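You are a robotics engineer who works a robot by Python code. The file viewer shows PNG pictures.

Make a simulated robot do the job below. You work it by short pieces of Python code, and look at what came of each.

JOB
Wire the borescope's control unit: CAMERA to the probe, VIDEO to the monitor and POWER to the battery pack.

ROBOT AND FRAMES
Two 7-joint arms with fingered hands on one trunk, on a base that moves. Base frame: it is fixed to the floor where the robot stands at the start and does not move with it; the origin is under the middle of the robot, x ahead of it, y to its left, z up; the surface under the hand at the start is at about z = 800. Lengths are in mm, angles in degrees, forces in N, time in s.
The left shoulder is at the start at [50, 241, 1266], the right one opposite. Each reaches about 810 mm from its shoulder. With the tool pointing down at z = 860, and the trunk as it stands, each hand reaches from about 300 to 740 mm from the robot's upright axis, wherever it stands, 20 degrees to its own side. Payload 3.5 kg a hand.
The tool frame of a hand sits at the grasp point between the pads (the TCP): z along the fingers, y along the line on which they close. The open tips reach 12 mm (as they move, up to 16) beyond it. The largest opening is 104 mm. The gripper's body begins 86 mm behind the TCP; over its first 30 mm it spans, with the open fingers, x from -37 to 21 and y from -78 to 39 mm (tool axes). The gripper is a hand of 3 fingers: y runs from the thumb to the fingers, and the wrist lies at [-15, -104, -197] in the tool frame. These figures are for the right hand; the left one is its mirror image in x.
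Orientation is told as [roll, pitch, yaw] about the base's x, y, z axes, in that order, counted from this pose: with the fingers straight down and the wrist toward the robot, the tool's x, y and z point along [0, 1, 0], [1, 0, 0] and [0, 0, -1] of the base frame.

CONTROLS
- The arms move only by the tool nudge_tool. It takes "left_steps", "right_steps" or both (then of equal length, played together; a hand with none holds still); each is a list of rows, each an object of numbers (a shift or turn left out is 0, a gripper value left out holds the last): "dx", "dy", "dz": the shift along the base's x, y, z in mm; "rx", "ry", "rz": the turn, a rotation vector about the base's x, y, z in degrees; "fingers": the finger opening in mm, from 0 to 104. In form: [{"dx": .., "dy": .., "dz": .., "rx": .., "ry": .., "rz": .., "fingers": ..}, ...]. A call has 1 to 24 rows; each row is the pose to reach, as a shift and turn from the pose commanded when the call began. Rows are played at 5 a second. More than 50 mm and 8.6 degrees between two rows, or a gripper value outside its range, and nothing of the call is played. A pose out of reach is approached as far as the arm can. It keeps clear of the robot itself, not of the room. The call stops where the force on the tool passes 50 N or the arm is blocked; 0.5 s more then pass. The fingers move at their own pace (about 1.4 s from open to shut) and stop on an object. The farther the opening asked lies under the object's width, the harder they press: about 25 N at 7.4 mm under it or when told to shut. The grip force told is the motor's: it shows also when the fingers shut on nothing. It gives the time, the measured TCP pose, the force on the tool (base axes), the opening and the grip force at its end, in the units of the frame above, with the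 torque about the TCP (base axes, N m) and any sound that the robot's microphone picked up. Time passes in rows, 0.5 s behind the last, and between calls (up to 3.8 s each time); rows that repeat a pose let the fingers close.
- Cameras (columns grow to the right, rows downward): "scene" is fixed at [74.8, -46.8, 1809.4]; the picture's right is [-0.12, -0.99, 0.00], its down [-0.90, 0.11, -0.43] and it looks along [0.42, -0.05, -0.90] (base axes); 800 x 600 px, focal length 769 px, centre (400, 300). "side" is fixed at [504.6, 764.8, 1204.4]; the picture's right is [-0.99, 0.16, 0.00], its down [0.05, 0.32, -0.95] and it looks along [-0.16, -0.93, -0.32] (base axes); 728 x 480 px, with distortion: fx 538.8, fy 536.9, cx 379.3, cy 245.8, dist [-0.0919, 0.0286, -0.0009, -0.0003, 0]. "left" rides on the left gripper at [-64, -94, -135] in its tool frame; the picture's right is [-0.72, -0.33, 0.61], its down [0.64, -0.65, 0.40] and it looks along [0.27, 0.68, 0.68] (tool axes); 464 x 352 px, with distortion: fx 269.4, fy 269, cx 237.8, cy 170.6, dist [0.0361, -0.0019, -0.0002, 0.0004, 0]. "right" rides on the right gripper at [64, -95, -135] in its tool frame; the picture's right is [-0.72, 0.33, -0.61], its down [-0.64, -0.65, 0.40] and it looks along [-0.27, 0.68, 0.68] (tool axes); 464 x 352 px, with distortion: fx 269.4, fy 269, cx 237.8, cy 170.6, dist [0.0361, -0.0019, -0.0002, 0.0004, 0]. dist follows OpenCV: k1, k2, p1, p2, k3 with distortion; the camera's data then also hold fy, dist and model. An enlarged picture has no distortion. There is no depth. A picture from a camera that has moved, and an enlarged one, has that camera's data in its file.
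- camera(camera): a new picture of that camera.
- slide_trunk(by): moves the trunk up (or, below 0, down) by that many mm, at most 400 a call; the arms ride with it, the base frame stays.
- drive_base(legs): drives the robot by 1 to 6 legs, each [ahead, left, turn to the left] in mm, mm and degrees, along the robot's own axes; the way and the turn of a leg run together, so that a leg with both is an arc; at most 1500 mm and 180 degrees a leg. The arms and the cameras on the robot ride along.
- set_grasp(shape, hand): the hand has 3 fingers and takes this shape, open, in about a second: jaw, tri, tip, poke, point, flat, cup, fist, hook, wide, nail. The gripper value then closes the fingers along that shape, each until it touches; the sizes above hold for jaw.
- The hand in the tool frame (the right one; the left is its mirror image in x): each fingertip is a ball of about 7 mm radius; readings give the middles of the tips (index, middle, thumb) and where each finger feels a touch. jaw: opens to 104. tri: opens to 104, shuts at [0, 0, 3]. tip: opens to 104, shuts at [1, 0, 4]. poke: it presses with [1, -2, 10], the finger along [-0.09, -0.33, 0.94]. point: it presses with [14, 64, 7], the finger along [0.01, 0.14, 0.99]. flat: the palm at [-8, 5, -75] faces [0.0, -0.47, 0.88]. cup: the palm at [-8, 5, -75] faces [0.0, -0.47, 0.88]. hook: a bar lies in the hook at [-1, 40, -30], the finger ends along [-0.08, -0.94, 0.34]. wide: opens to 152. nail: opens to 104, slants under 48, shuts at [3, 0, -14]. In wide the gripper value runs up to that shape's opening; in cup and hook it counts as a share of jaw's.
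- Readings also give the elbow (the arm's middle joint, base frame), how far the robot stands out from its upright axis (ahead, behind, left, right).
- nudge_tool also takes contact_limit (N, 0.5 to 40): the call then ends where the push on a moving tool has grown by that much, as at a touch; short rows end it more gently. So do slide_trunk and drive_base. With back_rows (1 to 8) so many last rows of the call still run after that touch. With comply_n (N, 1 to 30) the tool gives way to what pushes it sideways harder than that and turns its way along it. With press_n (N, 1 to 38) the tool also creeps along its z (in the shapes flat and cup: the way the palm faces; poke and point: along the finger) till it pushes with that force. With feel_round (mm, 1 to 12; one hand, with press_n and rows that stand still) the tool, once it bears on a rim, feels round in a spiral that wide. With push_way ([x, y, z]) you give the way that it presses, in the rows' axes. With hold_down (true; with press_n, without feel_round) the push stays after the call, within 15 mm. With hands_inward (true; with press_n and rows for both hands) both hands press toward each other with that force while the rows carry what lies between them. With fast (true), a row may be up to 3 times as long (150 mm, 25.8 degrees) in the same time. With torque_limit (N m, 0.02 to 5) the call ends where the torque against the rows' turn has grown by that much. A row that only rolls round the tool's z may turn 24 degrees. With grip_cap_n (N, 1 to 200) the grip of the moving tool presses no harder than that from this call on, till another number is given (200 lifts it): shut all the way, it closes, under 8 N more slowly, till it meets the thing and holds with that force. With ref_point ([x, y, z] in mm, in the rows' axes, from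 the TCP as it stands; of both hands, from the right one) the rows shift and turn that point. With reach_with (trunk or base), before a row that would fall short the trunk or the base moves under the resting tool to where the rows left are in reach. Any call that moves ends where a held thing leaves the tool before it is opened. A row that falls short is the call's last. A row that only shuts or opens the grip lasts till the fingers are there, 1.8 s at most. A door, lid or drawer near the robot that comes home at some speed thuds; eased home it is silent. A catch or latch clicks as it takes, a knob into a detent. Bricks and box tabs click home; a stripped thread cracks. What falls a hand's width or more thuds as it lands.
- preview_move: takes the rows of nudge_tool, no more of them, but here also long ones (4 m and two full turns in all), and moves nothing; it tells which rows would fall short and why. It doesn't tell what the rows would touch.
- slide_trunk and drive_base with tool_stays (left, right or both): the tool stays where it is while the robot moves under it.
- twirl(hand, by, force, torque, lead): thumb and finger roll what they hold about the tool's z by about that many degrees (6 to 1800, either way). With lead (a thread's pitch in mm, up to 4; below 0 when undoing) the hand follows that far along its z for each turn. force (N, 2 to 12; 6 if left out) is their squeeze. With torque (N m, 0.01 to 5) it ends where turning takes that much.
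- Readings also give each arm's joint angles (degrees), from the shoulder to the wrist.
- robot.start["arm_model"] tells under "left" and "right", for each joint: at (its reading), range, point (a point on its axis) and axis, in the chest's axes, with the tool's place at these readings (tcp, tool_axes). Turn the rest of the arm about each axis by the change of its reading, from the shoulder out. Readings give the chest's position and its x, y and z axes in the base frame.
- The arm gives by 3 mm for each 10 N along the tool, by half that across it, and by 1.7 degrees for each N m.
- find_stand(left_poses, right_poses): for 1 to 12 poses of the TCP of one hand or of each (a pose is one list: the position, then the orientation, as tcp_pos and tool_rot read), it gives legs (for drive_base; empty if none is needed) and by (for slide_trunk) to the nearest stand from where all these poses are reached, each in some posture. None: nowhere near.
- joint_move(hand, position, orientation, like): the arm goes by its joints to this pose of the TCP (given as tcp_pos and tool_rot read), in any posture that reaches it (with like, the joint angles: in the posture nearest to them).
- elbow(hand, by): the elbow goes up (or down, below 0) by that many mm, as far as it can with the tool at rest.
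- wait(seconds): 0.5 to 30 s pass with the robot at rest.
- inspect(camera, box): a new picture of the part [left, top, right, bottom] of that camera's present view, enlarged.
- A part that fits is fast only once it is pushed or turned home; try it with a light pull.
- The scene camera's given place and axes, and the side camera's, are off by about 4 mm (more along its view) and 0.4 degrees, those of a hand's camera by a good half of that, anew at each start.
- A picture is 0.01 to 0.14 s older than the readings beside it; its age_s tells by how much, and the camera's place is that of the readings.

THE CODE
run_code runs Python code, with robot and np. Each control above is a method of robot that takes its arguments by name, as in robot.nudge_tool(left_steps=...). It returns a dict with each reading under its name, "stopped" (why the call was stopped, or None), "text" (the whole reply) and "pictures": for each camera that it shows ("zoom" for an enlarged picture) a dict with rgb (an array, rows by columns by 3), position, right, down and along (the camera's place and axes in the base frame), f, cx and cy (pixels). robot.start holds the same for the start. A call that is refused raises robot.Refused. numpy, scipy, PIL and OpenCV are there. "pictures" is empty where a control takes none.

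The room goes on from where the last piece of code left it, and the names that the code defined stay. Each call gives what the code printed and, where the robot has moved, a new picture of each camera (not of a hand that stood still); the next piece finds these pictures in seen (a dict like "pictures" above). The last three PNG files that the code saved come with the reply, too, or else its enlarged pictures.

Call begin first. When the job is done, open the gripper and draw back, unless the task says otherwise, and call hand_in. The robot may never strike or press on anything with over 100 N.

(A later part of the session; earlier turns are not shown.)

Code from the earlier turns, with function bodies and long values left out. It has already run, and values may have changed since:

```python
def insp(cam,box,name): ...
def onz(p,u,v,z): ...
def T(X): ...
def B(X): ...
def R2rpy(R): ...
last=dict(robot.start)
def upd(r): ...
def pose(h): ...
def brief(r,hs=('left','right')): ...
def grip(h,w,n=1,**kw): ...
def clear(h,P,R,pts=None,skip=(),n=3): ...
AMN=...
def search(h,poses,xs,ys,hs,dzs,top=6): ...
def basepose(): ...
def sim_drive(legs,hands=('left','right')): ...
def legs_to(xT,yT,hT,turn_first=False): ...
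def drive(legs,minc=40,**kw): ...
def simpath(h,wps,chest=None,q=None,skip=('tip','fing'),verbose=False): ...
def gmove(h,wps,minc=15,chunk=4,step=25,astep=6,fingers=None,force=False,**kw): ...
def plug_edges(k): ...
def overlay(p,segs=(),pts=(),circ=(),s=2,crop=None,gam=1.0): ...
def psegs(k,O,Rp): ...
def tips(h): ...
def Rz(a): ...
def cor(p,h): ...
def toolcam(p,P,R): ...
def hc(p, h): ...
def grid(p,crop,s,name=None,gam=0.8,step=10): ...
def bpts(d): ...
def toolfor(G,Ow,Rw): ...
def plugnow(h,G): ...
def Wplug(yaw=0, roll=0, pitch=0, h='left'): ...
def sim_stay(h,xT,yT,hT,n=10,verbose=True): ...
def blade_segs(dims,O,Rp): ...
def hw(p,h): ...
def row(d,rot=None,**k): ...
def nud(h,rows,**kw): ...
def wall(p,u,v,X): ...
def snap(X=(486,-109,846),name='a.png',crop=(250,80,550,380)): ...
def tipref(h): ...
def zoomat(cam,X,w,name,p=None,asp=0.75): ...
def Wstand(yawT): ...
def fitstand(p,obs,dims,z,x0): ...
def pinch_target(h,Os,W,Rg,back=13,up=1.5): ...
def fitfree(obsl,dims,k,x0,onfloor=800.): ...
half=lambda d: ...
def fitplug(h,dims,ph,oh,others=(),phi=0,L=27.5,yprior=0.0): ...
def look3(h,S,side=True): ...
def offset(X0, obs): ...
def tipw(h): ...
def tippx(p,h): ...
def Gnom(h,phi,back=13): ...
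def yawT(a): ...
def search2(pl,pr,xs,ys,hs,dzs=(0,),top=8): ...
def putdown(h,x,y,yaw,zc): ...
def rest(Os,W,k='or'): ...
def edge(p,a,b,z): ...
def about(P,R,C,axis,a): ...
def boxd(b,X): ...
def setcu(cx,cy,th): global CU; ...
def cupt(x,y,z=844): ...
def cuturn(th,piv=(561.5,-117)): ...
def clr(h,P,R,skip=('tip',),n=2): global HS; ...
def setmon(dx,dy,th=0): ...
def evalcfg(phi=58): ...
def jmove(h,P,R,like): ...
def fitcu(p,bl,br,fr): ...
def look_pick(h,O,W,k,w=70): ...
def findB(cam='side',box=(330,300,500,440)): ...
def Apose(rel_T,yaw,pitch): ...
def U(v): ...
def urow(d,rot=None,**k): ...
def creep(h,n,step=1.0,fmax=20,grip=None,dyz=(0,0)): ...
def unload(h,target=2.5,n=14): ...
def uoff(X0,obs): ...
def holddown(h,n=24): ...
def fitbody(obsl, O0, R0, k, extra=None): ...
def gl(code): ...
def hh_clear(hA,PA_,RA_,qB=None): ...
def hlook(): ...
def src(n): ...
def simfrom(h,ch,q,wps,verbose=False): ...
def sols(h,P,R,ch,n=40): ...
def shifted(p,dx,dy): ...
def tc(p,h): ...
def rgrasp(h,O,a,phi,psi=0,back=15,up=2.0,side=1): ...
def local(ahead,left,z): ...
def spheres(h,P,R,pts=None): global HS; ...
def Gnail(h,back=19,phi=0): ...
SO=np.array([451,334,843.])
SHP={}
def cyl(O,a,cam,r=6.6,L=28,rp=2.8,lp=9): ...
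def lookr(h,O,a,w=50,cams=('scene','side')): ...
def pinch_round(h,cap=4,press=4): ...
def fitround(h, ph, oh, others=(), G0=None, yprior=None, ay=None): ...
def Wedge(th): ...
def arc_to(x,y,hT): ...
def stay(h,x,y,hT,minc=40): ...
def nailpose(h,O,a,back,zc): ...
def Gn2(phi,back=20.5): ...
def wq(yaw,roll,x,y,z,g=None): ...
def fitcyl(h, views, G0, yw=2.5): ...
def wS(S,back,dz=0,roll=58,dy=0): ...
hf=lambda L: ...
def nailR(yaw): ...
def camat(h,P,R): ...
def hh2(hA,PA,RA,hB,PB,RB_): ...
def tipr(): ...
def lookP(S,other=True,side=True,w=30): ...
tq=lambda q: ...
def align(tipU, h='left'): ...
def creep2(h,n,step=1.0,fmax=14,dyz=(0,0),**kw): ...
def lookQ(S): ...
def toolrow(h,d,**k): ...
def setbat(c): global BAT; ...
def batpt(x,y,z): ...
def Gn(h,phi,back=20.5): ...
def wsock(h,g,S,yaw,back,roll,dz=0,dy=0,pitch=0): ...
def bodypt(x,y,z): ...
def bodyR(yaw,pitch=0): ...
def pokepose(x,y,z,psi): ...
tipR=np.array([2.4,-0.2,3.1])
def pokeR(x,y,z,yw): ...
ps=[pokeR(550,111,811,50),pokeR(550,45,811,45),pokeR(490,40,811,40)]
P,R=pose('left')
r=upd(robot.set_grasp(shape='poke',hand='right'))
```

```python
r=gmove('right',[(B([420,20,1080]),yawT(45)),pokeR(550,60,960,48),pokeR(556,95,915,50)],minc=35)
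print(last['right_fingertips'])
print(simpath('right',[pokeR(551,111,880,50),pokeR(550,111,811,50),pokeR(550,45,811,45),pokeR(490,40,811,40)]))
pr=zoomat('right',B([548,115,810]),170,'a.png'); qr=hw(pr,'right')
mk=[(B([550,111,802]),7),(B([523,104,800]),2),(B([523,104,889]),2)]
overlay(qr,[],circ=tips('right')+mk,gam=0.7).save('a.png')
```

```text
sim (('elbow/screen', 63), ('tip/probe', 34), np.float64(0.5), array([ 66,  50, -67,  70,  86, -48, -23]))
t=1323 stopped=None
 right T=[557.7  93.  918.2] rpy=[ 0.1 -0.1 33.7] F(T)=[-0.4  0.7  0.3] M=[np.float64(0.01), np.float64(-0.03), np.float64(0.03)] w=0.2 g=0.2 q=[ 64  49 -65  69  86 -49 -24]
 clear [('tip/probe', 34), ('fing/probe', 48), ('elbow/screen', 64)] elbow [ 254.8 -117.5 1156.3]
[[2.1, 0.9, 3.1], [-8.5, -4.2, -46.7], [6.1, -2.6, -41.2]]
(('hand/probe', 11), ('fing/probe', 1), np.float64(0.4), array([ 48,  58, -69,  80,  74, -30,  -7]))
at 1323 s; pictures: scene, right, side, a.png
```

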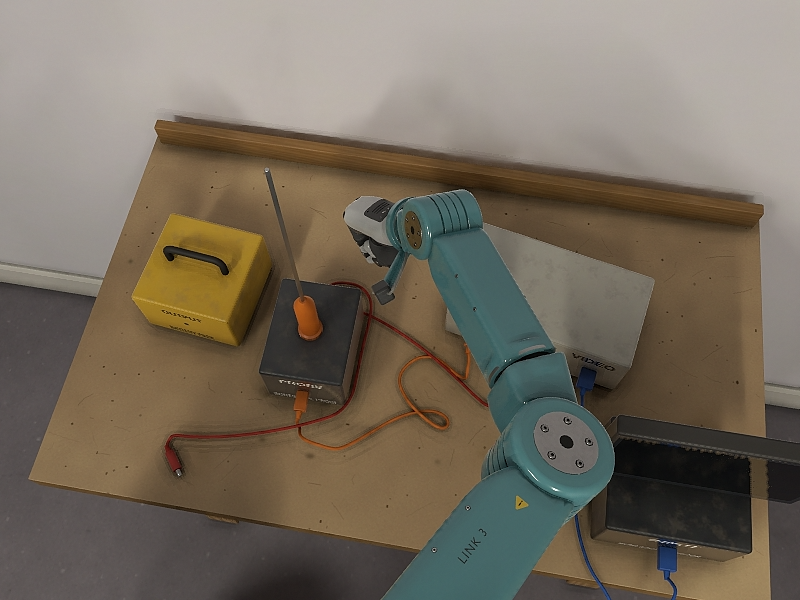

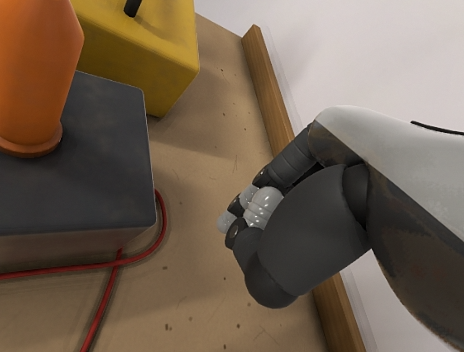

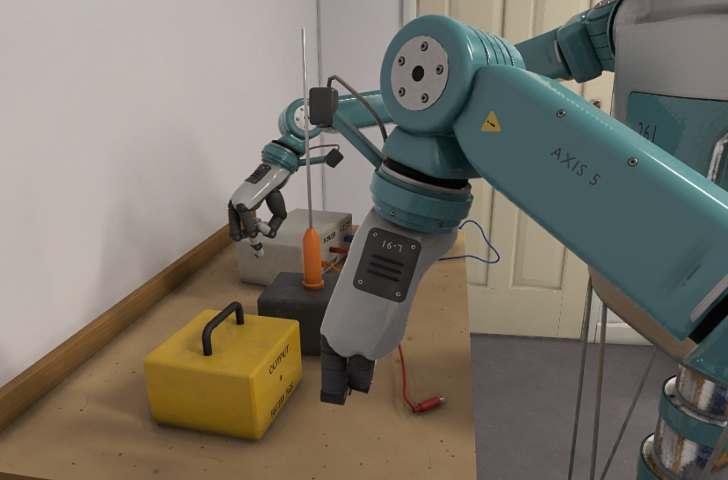

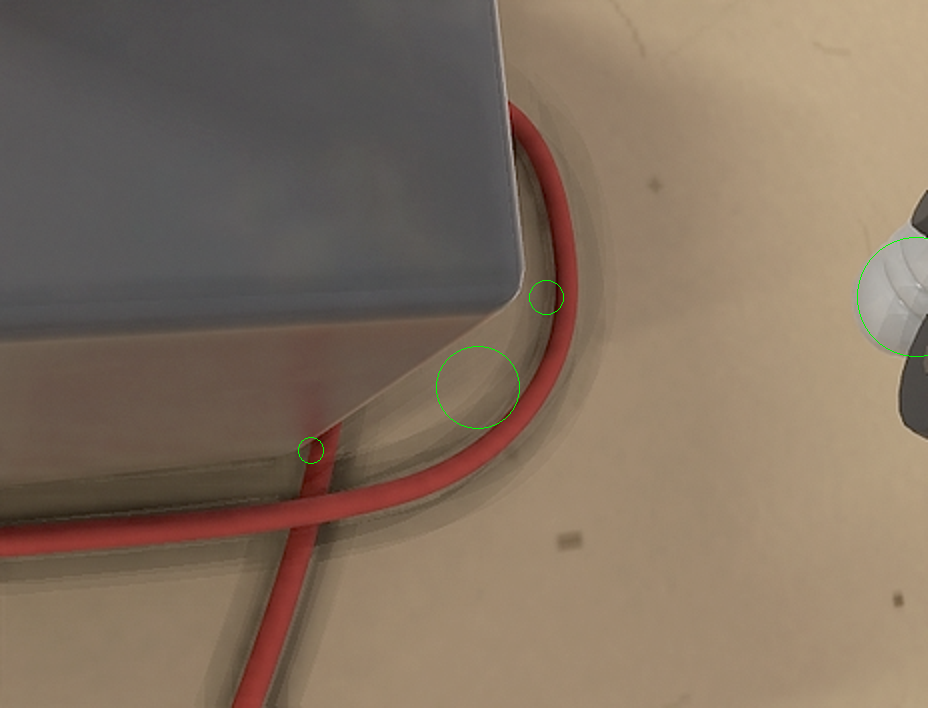

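```python
r=gmove('right',[pokeR(549,110,885,52)],minc=15,step=12)
r=gmove('right',[pokeR(548,111,810,52)],minc=5,step=6,contact_limit=2,chunk=14)
print([T(c) for c,_ in tips('right')])
pr=zoomat('right',B([548,100,810]),150,'a.png')
if r is not None:
    r=gmove('right',[pokeR(552,85,809.5,50),pokeR(552,45,809.5,45)],minc=5,step=6,contact_limit=2.5,chunk=14)
```

```text
sim (('cam/rod', 57), ('tip/probe', 15), np.float64(0.3), array([ 62,  46, -66,  67,  86, -46, -27]))
t=1324 stopped=None
 right T=[551.6 107.7 887.8] rpy=[-0.3  0.2 35.1] F(T)=[-0.1  0.4 -0.9] M=[np.float64(-0.02), np.float64(-0.02), np.float64(0.01)] w=0.2 g=0.1 q=[ 62  46 -66  68  85 -46 -26]
 clear [('tip/probe', 14), ('fing/probe', 15), ('cam/rod', 55)] elbow [ 258.6 -109.9 1138.4]
sim (('hand/probe', 9), ('fing/probe', 1), np.float64(0.1), array([ 56,  39, -65,  54,  90, -40, -39]))
!! err 5.206631256278606 t: 1327.5
left_tcp_pos: [460.1, 388.5, 986.0]
left_tool_rot: [-17.9, 35.2, 58.5]
left_wrist_force: [-0.4, 0.1, -0.3]
left_moment: [0.02, 0.06, 0.0]
left_width: 25.4
left_gripper_force: 0.1
left_shape: nail
left_fingertips: [[-2.4, 19.6, -14.0], [8.7, -3.9, -46.5], [-2.2, -19.9, -15.3]]
left_joint angles: [51.4, 32.2, -44.5, 110.1, 49.7, -104.6, 123.1]
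left_elbow: [243.6, 644.1, 1086.7]
right_tcp_pos: [556.7, -50.3, 817.7]
right_tool_rot: [0.2, -0.1, 35.7]
right_wrist_force: [0.0, -1.7, 0.0]
right_moment: [0.06, -0.04, 0.01]
right_width: 0.2
right_gripper_force: 0.1
right_shape: poke
right_fingertips: [[2.1, 0.9, 3.1], [-8.5, -4.2, -46.7], [4.6, -3.0, -40.1]]
right_touch: [-, -, [15.7, -21.7, -73.0]]
right_joint angles: [56.6, 39.9, -65.7, 55.8, 89.8, -40.0, -37.2]
right_elbow: [221.8, -153.1, 1109.1]
right joints allow a turn about the tool's z of: [0.0, -20.0]
trunk travel left (down, up): [-351.0, 403.0]
robot x, y, heading: [-26.2, 270.1, -1.6]
stands out: [635.0, 240.0, 458.0, 484.0]
chest position: [10.0, 268.6, 1257.0]
chest axes: [[0.9955, -0.0272, -0.0904], [0.0273, 0.9996, 0.0], [0.0904, -0.0025, 0.9959]]
stopped in row 13 (right hand): the force on the tool changed by as much as was asked; the commanded pose now lies on the row's line, as far along as the tool got
[array([546.8, 112.8, 814.6]), array([552.1, 102.2, 864.4]), array([542.5, 111.1, 857.8])]
at 1328 s; pictures: scene, right, side, a.png
```

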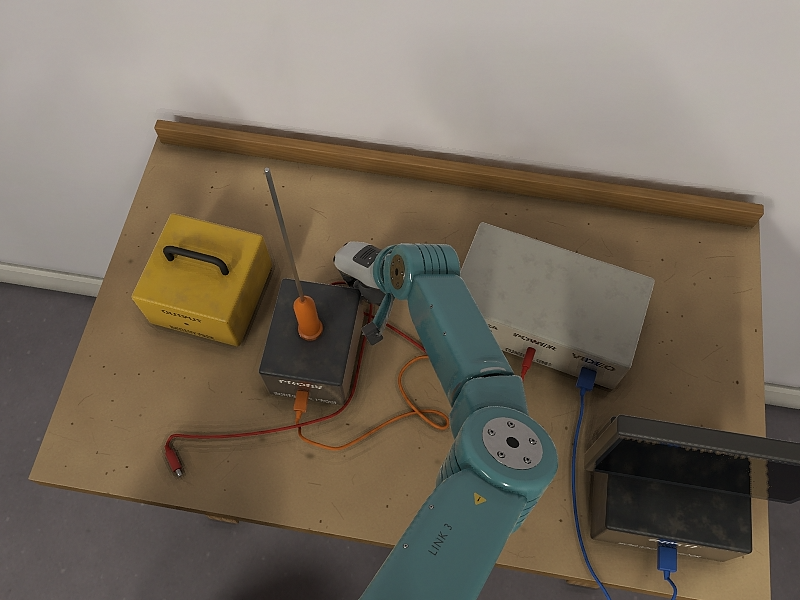

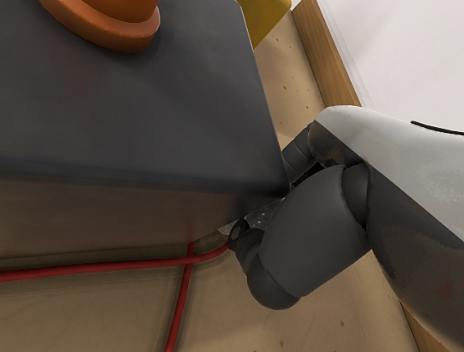

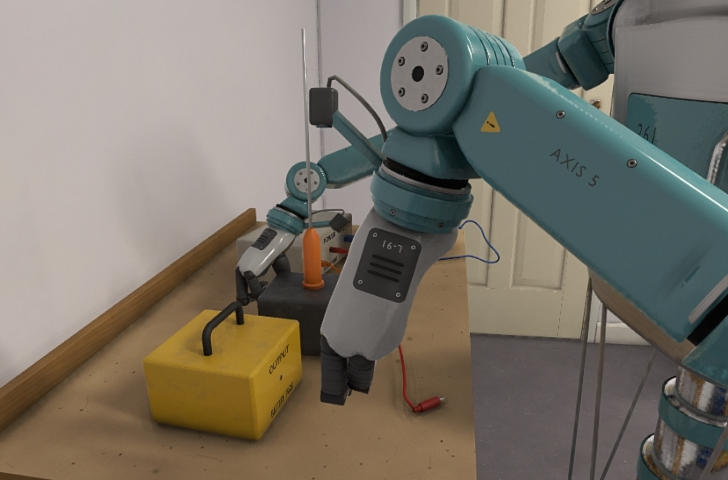

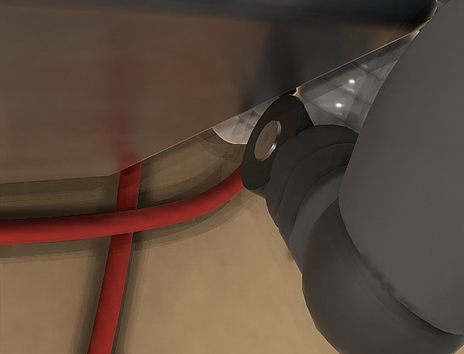

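```python
r=gmove('right',[pokeR(551,109,814,52),pokeR(552,107,808.5,52),pokeR(553,85,808.5,50),pokeR(552,48,808.5,45)],minc=5,step=5,contact_limit=2.5,chunk=20)
print([T(c) for c,_ in tips('right')])
pr=zoomat('right',B([548,70,810]),170,'a.png')
```

```text
sim (('hand/probe', 11), ('tip/table', 1), np.float64(0.4), array([ 54,  45, -64,  55,  92, -38, -37]))
t=1331 stopped=None
 right T=[553.9  45.3 812.4] rpy=[ 0.   0.2 28.3] F(T)=[-0.4  1.2  0.2] M=[np.float64(0.0), np.float64(0.02), np.float64(0.02)] w=0.2 g=0.1 q=[ 53  45 -62  55  91 -38 -37]
 clear [('tip/table', 2), ('hand/cu', 14), ('fing/table', 15)] elbow [ 241.7 -109.2 1112.9]
[array([553.1,  47.5, 809.3]), array([557.1,  36.5, 859.1]), array([547. ,  47.6, 853.9])]
at 1331 s; pictures: scene, right, side, a.png
```

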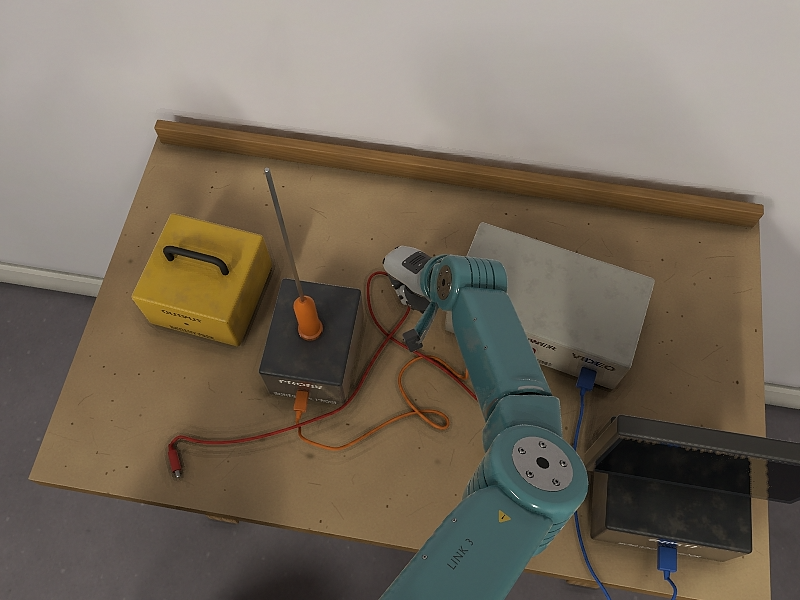

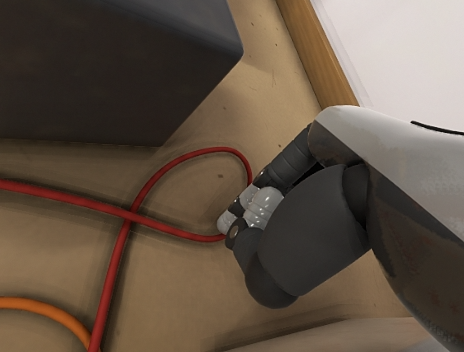

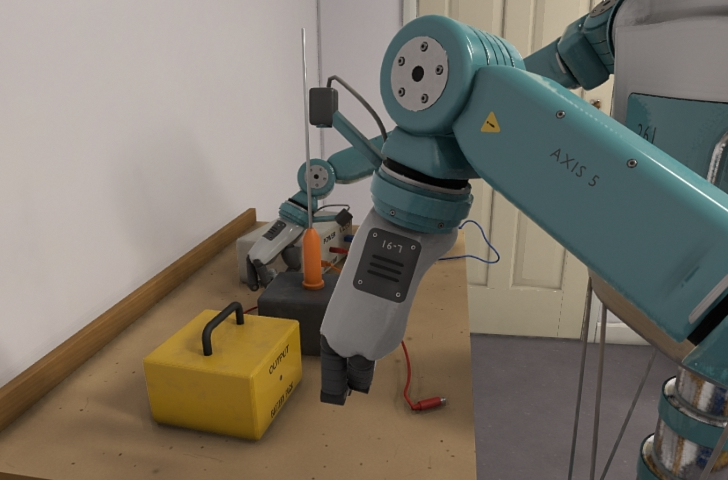

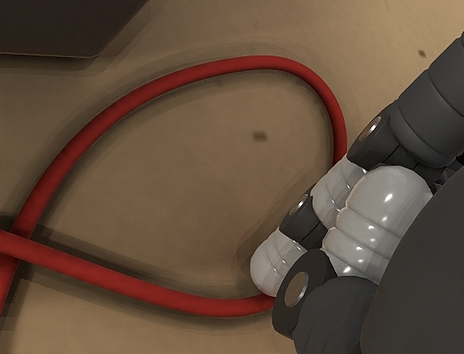

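```python
P,R=pose('right')
r=gmove('right',[(P+B([0,3,20]),R),(P+B([0,3,130]),R)],minc=8,step=15)
r=gmove('right',[(B([400,20,1000]),yawT(55)),(B([300,40,1000]),yawT(70))],minc=35)
SHP.clear()
pa=insp('scene',[140,420,220,480],'a.png')
pr=zoomat('right',B([265,300,806]),110,'b.png')
```

```text
sim (('hand/cu', 34), ('tip/table', 22), np.float64(0.0), array([ 64,  56, -63,  75,  85, -50, -19]))
t=1334 stopped=None
 right T=[554.8  50.  941.3] rpy=[-0.1  0.  28.1] F(T)=[ 0.5  1.2 -0.8] M=[np.float64(-0.01), np.float64(0.0), np.float64(-0.01)] w=0.2 g=0.1 q=[ 64  56 -64  75  85 -50 -19]
 clear [('elbow/screen', 66), ('tip/probe', 67), ('fore/screen', 69)] elbow [ 239.  -151.3 1167.6]
sim (('fore/screen', 70), ('tip/probe', 68), np.float64(0.4), array([ 54,  97, -65, 132,  99, -41, -26]))
t=1338 stopped=None
 right T=[299.2  40.2 999.3] rpy=[-0.2  0.  53.4] F(T)=[ 0.2 -0.1 -0.1] M=[np.float64(-0.01), np.float64(-0.03), np.float64(-0.05)] w=0.2 g=0.1 q=[ 51  97 -62 133  98 -40 -26]
 clear [('wrist/screen', 130), ('tip/probe', 137), ('fore/screen', 137)] elbow [  93.6 -258.7 1271.6]
at 1338 s; pictures: scene, right, side, a.png, b.png
```

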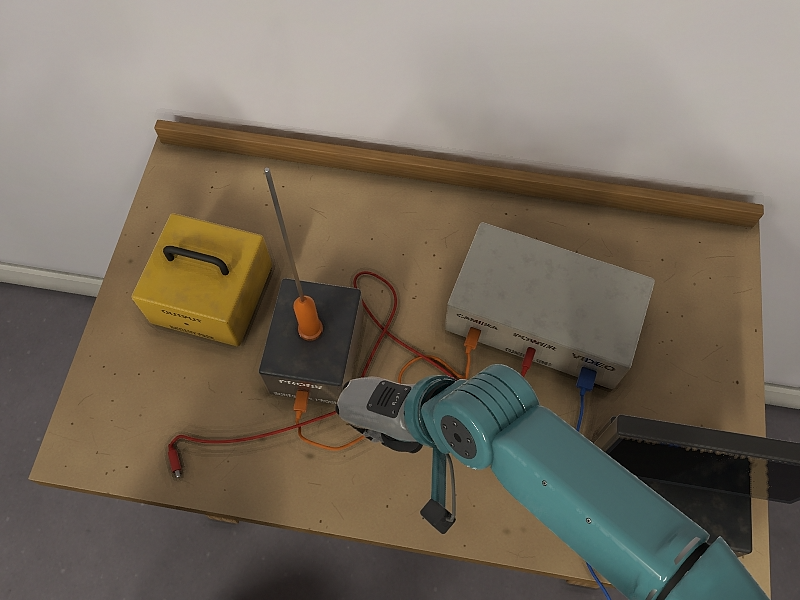

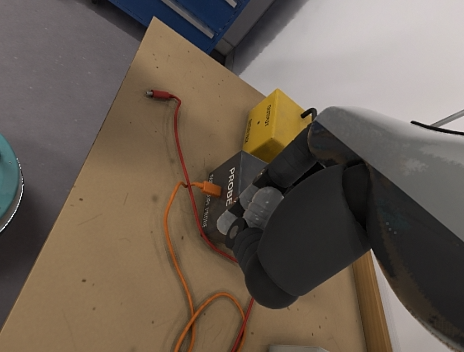

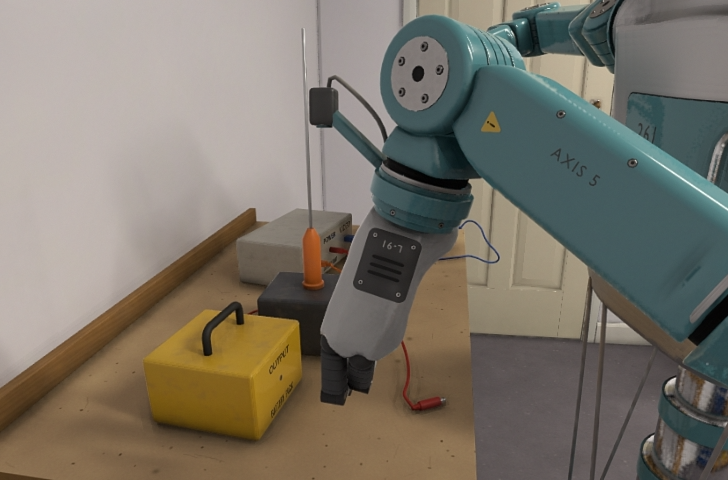

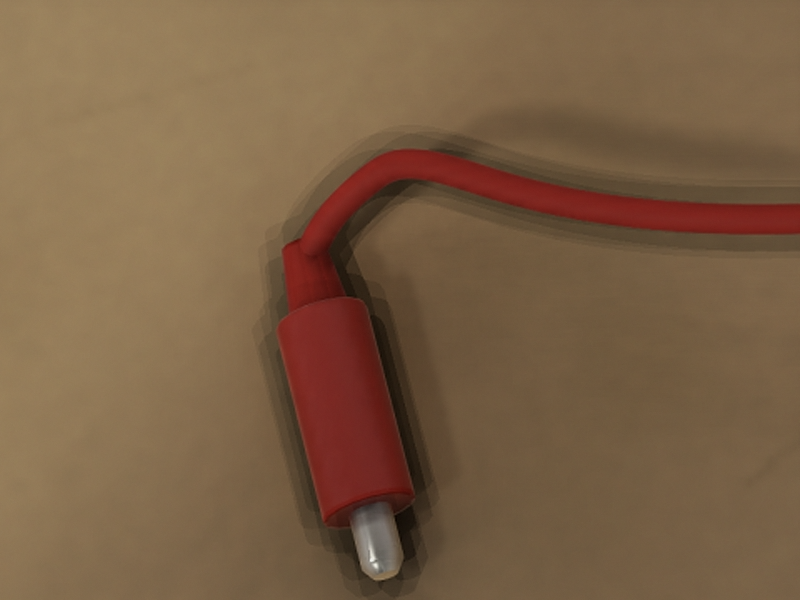

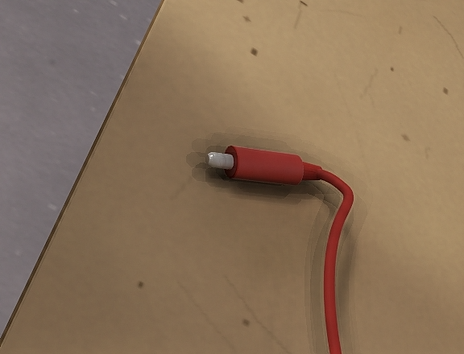

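```python
f=onz(pa,369,510,805.9); b_=onz(pa,323,315,805.9); print(T(f),T(b_),np.linalg.norm(f-b_))
qr=hw(pr,'right'); print(T(onz(qr,231,162,805.9)),T(onz(qr,301,170,805.9)))
O2=f.copy(); a2=(f-b_)/np.linalg.norm(f-b_); al2=np.degrees(np.arctan2(T(a2*100)[1],T(a2*100)[0])); print(al2)
SHP['right']='nail'; SHP['left']='jaw'
Pn,Rn=nailpose('right',O2,a2,19,807); print(T(Pn),R2rpy(Rn)[2]+16.6)
print(AMN['right'][5])
res=search('right',[(Pn,Rn)],[-220,-160,-100],[250,350,450,550],[-25,-10,5,20],[0],top=8)
g=Gn('right',20,19)
for roll in (35,50):
  for yw in (-30,-65):
    pr_=[wsock('right',g,SO,-6.35,1,roll),wsock('right',g,SO,-6.35,70,roll,dz=20)]
    pl_=[(B(batpt(-47,50,901)),yawT(yw))]
    print('roll',roll,'yaw',yw,clear('left',*pl_[0],skip=('tip',),n=3))
    res=search2(pl_,pr_,[-110,-50],[400,480,560],[-40,-25,-10],top=3)
SHP.clear()
```

```text
[260.  300.9 805.9] [283.9 314.2 805.9] 27.353284488381
[260.2 304.5 805.9] [285.8 319.3 805.9]
-150.77478801811094
[279.  311.5 792.4] 119.22521198188909
[[ -66.  170.]
 [ -23.  147.]
 [-147.  147.]
 [   2.  144.]
 [-164.  164.]
 [-115.  115.]
 [-172.  172.]]
62 (-220, 250, 20, 0) (290, 'table') [(array([ 49,  16, -49,  51,  79, -72, -86]), ('fore/probe', 62), 109)]
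62 (-220, 350, 20, 0) (290, 'table') [(array([ 41,  31, -45,  64,  84, -76, -89]), ('fore/probe', 62), 153)]
62 (-220, 450, 5, 0) (299, 'table') [(array([  53,   18,  -50,   40,   84,  -83, -108]), ('fore/probe', 62), 122)]
62 (-220, 450, 20, 0) (290, 'table') [(array([ 35,  42, -39,  67,  90, -79, -97]), ('fore/probe', 62), 189)]
62 (-220, 550, 20, 0) (292, 'table') [(array([  30,   50,  -34,   62,   95,  -83, -110]), ('fore/probe', 62), 215)]
62 (-160, 250, 5, 0) (247, 'table') [(array([ 51,   0, -57,  46,  76, -72, -86]), ('fore/probe', 62), 56)]
62 (-160, 250, 20, 0) (239, 'table') [(array([ 40,  22, -51,  73,  75, -70, -73]), ('fore/probe', 62), 116)]
62 (-160, 350, 5, 0) (247, 'table') [(array([ 46,  16, -54,  62,  79, -77, -87]), ('fore/probe', 62), 104)]
roll 35 yaw -30 [('fing/bhandle', -8), ('fing/bat', 10), ('hand/bhandle', 52)]
89 (-50, 560, -25, 0) (168, 'table') [(array([ 62,  20, -76,  86,  27, -71,  63]), ('fore/bhandle', 171), 137), (array([ 51,  13, -63,  68,  53, -64, 130]), ('fore/phandle', 99), 97), (array([ 45,  25, -65,  92,  49, -69, 142]), ('fore/probe', 151), 127)]
64 (-50, 560, -10, 0) (172, 'table') [(array([  78,   -2, -100,   65,   44,  -54,   65]), ('fore/bhandle', 171), 89), (array([ 44,  35, -61,  88,  52, -61, 144]), ('fore/phandle', 99), 167), (array([ 12,  16, -17, 107,  28, -88, 124]), ('fore/probe', 151), 74)]
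63 (-50, 480, -25, 0) (154, 'table') [(array([ 29,  13, -29, 101,   7, -82,  27]), ('fore/bhandle', 171), 65), (array([ 49,   5, -66,  68,  45, -65, 139]), ('fore/phandle', 99), 66), (array([ 44,  15, -68,  92,  41, -72, 151]), ('fore/probe', 151), 85)]
roll 35 yaw -65 [('fing/bhandle', -2), ('fing/bat', 10), ('hand/bhandle', 52)]
89 (-50, 560, -25, 0) (168, 'table') [(array([ 63,  25, -73,  82,  52, -52,  16]), ('fore/bhandle', 162), 155), (array([ 51,  13, -63,  68,  53, -64, 130]), ('fore/phandle', 99), 97), (array([ 45,  25, -65,  92,  49, -69, 142]), ('fore/probe', 151), 127)]
65 (-50, 560, -10, 0) (172, 'table') [(array([ 77,   2, -94,  57,  74, -40,   4]), ('fore/bhandle', 163), 98), (array([ 44,  35, -61,  88,  52, -61, 144]), ('fore/phandle', 99), 167), (array([ 12,  16, -17, 107,  28, -88, 124]), ('fore/probe', 151), 74)]
63 (-50, 480, -25, 0) (154, 'table') [(array([ 33,  19, -26,  95,  37, -75, -11]), ('fore/bhandle', 162), 98), (array([ 49,   5, -66,  68,  45, -65, 139]), ('fore/phandle', 99), 66), (array([ 44,  15, -68,  92,  41, -72, 151]), ('fore/probe', 151), 85)]
roll 50 yaw -30 [('fing/bhandle', -8), ('fing/bat', 10), ('hand/bhandle', 52)]
73 (-50, 560, -25, 0) (168, 'table') [(array([ 62,  20, -76,  86,  27, -71,  63]), ('fore/bhandle', 171), 137), (array([ 52,   9, -66,  69,  38, -74, 138]), ('fore/bat', 130), 84), (array([ 47,  19, -68,  93,  36, -82, 148]), ('fore/probe', 180), 108)]
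61 (-110, 560, -25, 0) (209, 'table') [(array([ 79,  19, -97,  72,  44, -54,  66]), ('fore/bhandle', 171), 148), (array([ 67,  -3, -86,  41,  60, -58, 133]), ('fore/bat', 130), 75), (array([ 53,  10, -66,  76,  38, -78, 141]), ('fore/probe', 180), 90)]
53 (-50, 480, -25, 0) (154, 'table') [(array([ 29,  13, -29, 101,   7, -82,  27]), ('fore/bhandle', 171), 65), (array([ 51,  -1, -69,  67,  32, -76, 145]), ('fore/bat', 130), 49), (array([ 46,   9, -71,  91,  30, -86, 154]), ('fore/probe', 180), 68)]
roll 50 yaw -65 [('fing/bhandle', -2), ('fing/bat', 10), ('hand/bhandle', 52)]
73 (-50, 560, -25, 0) (168, 'table') [(array([ 63,  25, -73,  82,  52, -52,  16]), ('fore/bhandle', 162), 155), (array([ 52,   9, -66,  69,  38, -74, 138]), ('fore/bat', 130), 84), (array([ 47,  19, -68,  93,  36, -82, 148]), ('fore/probe', 180), 108)]
61 (-110, 560, -25, 0) (209, 'table') [(array([ 76,  22, -90,  64,  74, -39,   5]), ('fore/bhandle', 162), 156), (array([ 67,  -3, -86,  41,  60, -58, 133]), ('fore/bat', 130), 75), (array([ 53,  10, -66,  76,  38, -78, 141]), ('fore/probe', 180), 90)]
53 (-50, 480, -25, 0) (154, 'table') [(array([ 33,  19, -26,  95,  37, -75, -11]), ('fore/bhandle', 162), 98), (array([ 51,  -1, -69,  67,  32, -76, 145]), ('fore/bat', 130), 49), (array([ 46,   9, -71,  91,  30, -86, 154]), ('fore/probe', 180), 68)]
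at 1338 s; pictures: none, as the robot has not moved
```

```python
print(simpath('left',[(bodypt(380,380,1080),bodyR(-20))]))
r=gmove('left',[(bodypt(380,380,1080),bodyR(-20))],minc=60)
r=upd(robot.set_grasp(shape='jaw',hand='left')); r=grip('left',0,3,grip_cap_n=20)
r=upd(robot.set_grasp(shape='nail',hand='right')); r=grip('right',24,4,grip_cap_n=8); print(r['right_fingertips'],r['right_width'])
r=drive(arc_to(-160,330,15))
print(simpath('right',[(Pn+B([-10,-40,150]),yawT(95)),(Pn+B([0,0,70]),Rn),(Pn,Rn)],verbose=True))
```

```text
(('hand/table', 255), ('fing/table', 187), np.float64(0.5), array([ 40, 107, -39, 129,  92, -42,  12]))
sim (('hand/table', 255), ('fing/table', 187), np.float64(0.5), array([ 40, 107, -39, 129,  92, -42,  12]))
t=1343 stopped=None
 left T=[ 167.5  716.6 1079.5] rpy=[  0.3  -0.3 -21.5] F(T)=[-0.3  0.3  0.5] M=[np.float64(-0.03), np.float64(-0.01), np.float64(0.0)] w=25.4 g=0.0 q=[ 44 106 -42 129  91 -44  12]
 clear [('fing/table', 359), ('tip/table', 363), ('hand/table', 416)] elbow [-211.4  777.1 1318.2]
[[1.7, 19.4, -14.3], [-8.5, -4.2, -46.7], [1.9, -20.0, -15.2]] 24.3
legs [[-35.4  90.9  -0. ]] {'left': ('tip/table', 352), 'right': ('wrist/screen', 136), 'torso': ('table', 186)}
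base [-152.9  330.     0. ] 14.8 None
[247.8 139.5 990.4] [ 51  91 -61 131  95 -43 -25] 0 ('hand/rod', 172) ('fing/rod', 164) [  58.7 -175.2 1249.9]
[251.3 161.5 982.4] [ 51  85 -61 130  92 -46 -24] 0 ('hand/rod', 159) ('fing/probe', 159) [  79.5 -165.8 1228.6]
[254.8 183.5 974.4] [ 52  79 -61 128  90 -49 -25] 0 ('hand/rod', 148) ('fing/probe', 153) [  99.5 -153.3 1208.2]
[258.4 205.5 966.4] [ 53  73 -61 125  89 -52 -26] 0 ('wrist/rod', 135) ('fing/probe', 147) [ 118.2 -138.1 1189.4]
[261.9 227.5 958.4] [ 54  68 -62 122  87 -54 -27] 0 ('wrist/rod', 120) ('fing/probe', 140) [ 135.6 -120.6 1172.6]
[265.5 249.5 950.4] [ 55  62 -63 119  87 -57 -29] 0 ('wrist/rod', 108) ('fing/probe', 132) [ 151.5 -101.3 1158. ]
[269.  271.5 942.4] [ 56  57 -64 115  86 -58 -32] 0 ('wrist/rod', 98) ('fing/probe', 127) [ 166.   -80.4 1145.4]
[271.  279.5 926.4] [ 56  54 -66 111  88 -59 -39] 0 ('wrist/rod', 89) ('fing/probe', 118) [ 172.2  -67.5 1136. ]
[273.  287.5 910.4] [ 56  50 -67 106  90 -61 -46] 0 ('wrist/rod', 81) ('fing/probe', 112) [ 178.1  -53.5 1127. ]
[275.  295.5 894.4] [ 55  47 -68 101  91 -62 -52] 0 ('wrist/rod', 74) ('fing/table', 101) [ 183.6  -38.3 1118.4]
[277.  303.5 878.4] [ 55  43 -69  96  93 -64 -59] 0 ('wrist/rod', 70) ('fing/table', 85) [ 188.6  -22.  1110.4]
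[279.  311.5 862.4] [ 56  40 -70  91  94 -66 -66] 0 ('wrist/rod', 68) ('fing/table', 69) [ 193.2   -4.5 1103. ]
[279.  311.5 839.1] [ 54  38 -70  88  93 -64 -69] 0 ('wrist/rod', 68) ('fing/table', 46) [ 189.8    0.9 1093.9]
[279.  311.5 815.7] [ 52  37 -71  84  93 -63 -72] 0 ('wrist/phandle', 62) ('fing/table', 22) [ 186.3    7.4 1084.8]
[279.  311.5 792.4] [ 50  35 -71  80  93 -61 -75] 0 ('flange/probe', 47) ('fing/table', -1) [ 182.7   15.3 1075.7]
(('flange/probe', 47), ('fing/table', -1), np.float64(0.0), array([ 50,  35, -71,  80,  93, -61, -75]))
at 1356 s; pictures: scene, right, left, side
```

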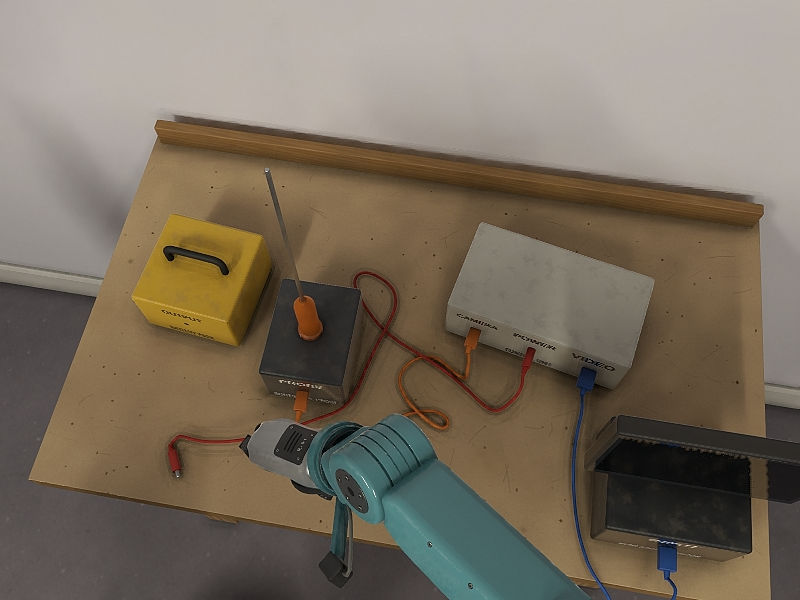

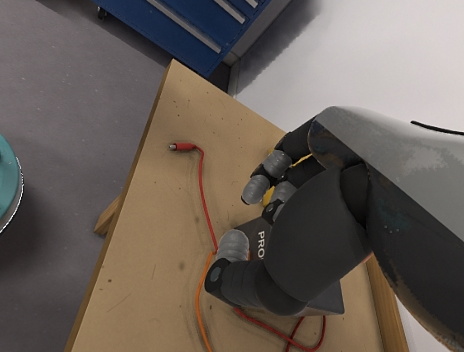

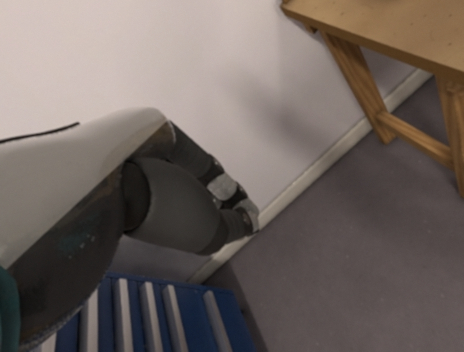

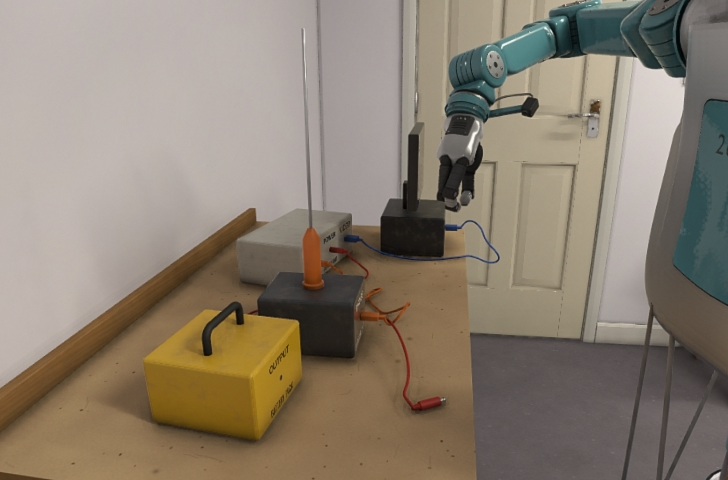

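```python
r=gmove('right',[(Pn+B([-10,-40,150]),yawT(95)),(Pn+B([0,0,70]),Rn),(Pn+B([0,0,30]),Rn)],minc=35)
print([T(c) for c,_ in tips('right')])
pa_,pb,pc=lookr('right',O2,a2,cams=('side',),w=100)
pl=zoomat('right',O2-25*a2,130,'a.png'); ql=hw(pl,'right')
foot=[(Pn+Rn@np.array(t),8) for t in ([2,-20,-14],[2,-36,-14],[2,20,-14],[5,35,-16])]
overlay(ql,cyl(O2,a2,ql),circ=foot,gam=0.8).save('a.png')
print([T(onz(pa,*uv,802)) for uv in [(400,165),(500,188),(600,210),(790,218)]],[T(c) for c,_ in foot])
```

```text
sim (('wrist/phandle', 65), ('fing/table', 29), np.float64(0.0), array([ 53,  37, -71,  85,  93, -63, -71]))
t=1360 stopped=None
 right T=[278.2 311.7 825.3] rpy=[ -0.1  -0.1 102.6] F(T)=[-0.2 -0.2  0.9] M=[np.float64(-0.02), np.float64(-0.03), np.float64(0.01)] w=24.3 g=0.1 q=[ 52  38 -70  86  93 -63 -71]
 clear [('fing/table', 30), ('tip/table', 31), ('wrist/phandle', 66)] elbow [ 186.4    4.3 1088.6]
[array([267.2, 327.7, 839.6]), array([287.6, 312. , 872. ]), array([286.2, 293.2, 840.5])]
[array([305.9, 311.2, 802. ]), array([305.1, 297.2, 802. ]), array([304.4, 283.2, 802. ]), array([307.5, 258. , 802. ])] [array([287. , 293.1, 806.4]), array([294.8, 279.1, 806.4]), array([267.5, 328. , 806.4]), array([257.6, 339.6, 808.4])]
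at 1360 s; pictures: scene, right, side, b.png, c.png, a.png
```

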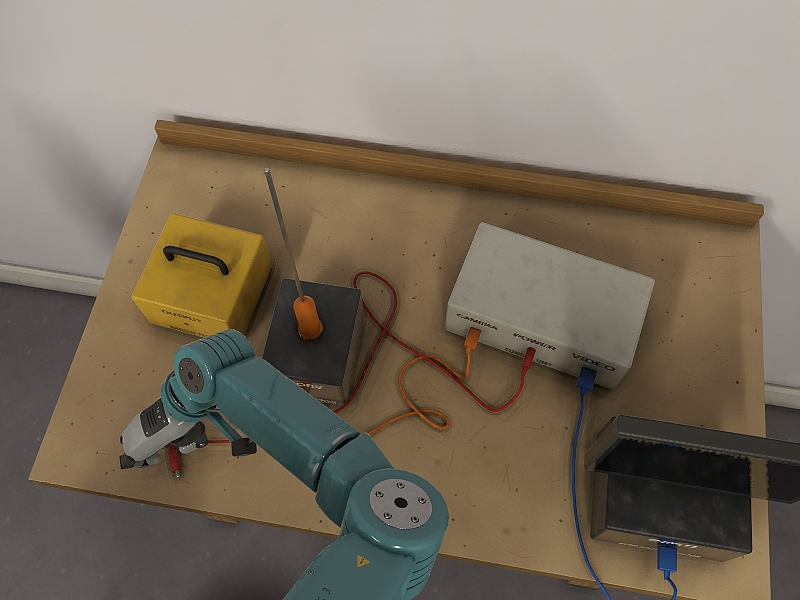

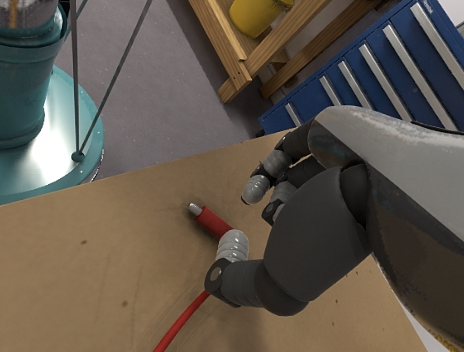

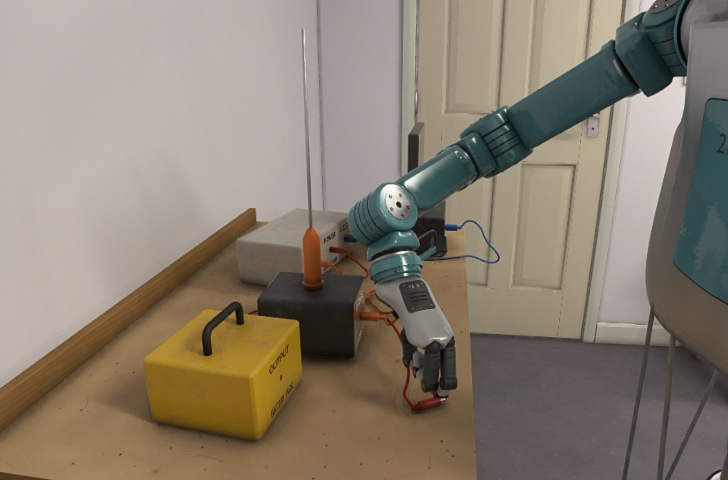

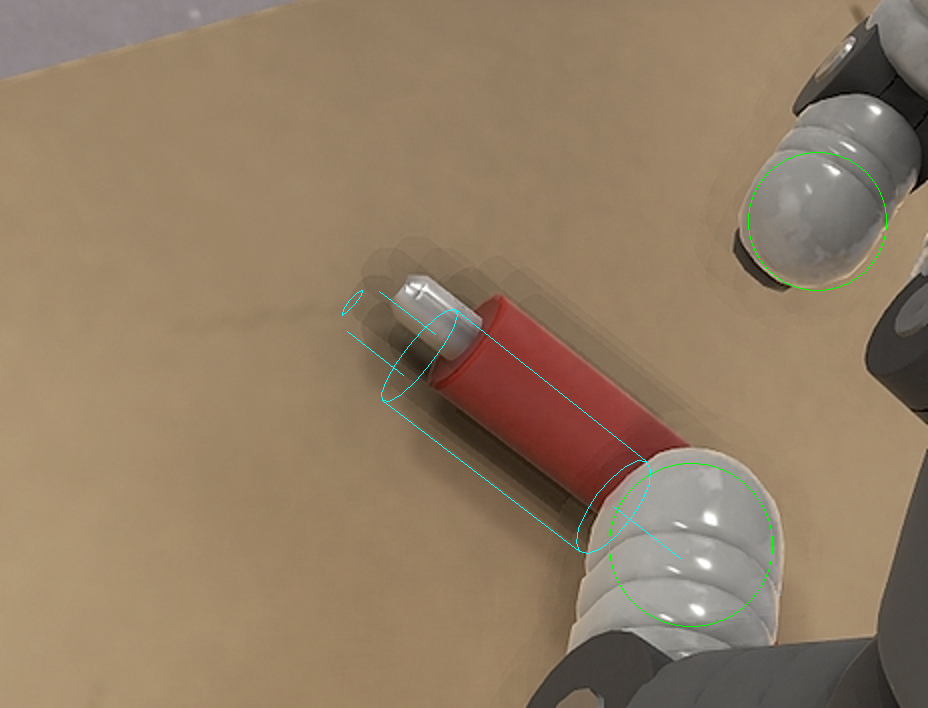

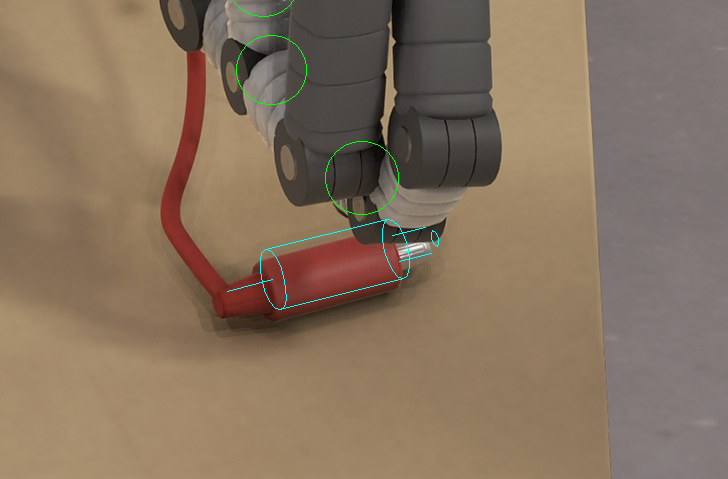

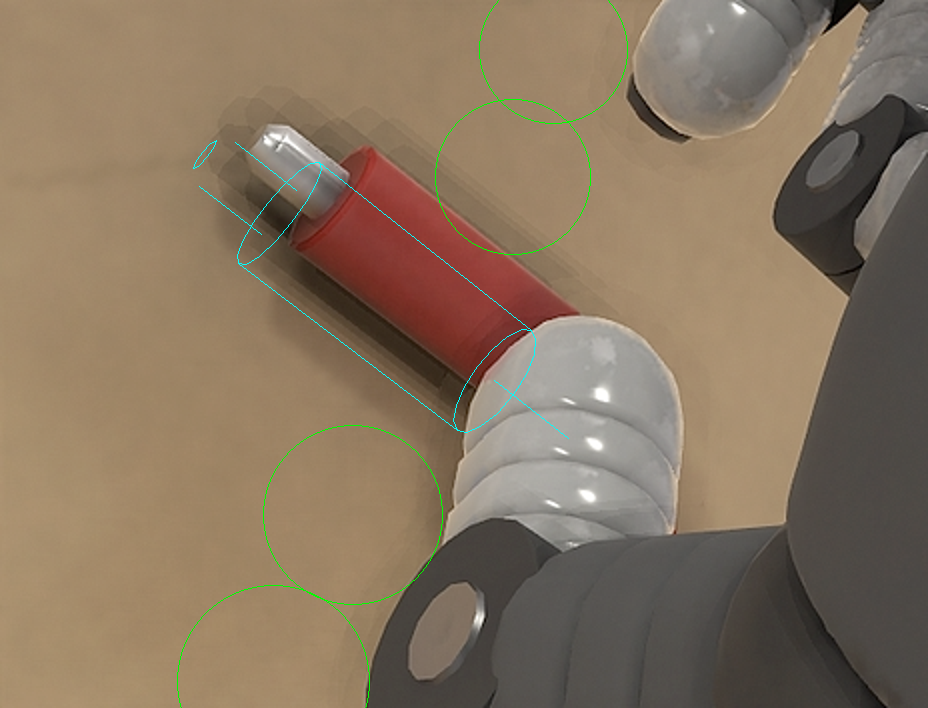

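```python
qb=hw(pb,'right'); f=onz(qb,466/2,341/2,805.9); print(T(f))
O2=f.copy()
Pn,Rn=nailpose('right',O2,a2,21,807)
r=gmove('right',[(Pn+B([0,0,28]),Rn),(Pn+B([0,0,14]),Rn)],minc=30,step=8)
print([T(c) for c,_ in tips('right')])
pa_,pb,pc=lookr('right',O2,a2,cams=('side',),w=100)
```

```text
[260.9 306.9 805.9]
sim (('flange/probe', 59), ('fing/table', 13), np.float64(0.4), array([ 52,  35, -70,  81,  93, -63, -74]))
t=1362 stopped=None
 right T=[282.  319.1 805.5] rpy=[ -0.2  -0.1 102.6] F(T)=[-0.9 -0.9 -0.2] M=[np.float64(0.0), np.float64(-0.01), np.float64(-0.01)] w=24.3 g=0.1 q=[ 51  35 -70  81  92 -62 -74]
 clear [('fing/table', 11), ('tip/table', 12), ('flange/probe', 58)] elbow [ 185.9   20.2 1079.8]
[array([271. , 335.1, 819.8]), array([291.4, 319.4, 852.2]), array([290.1, 300.6, 820.7])]
at 1362 s; pictures: scene, right, side, b.png, c.png
```

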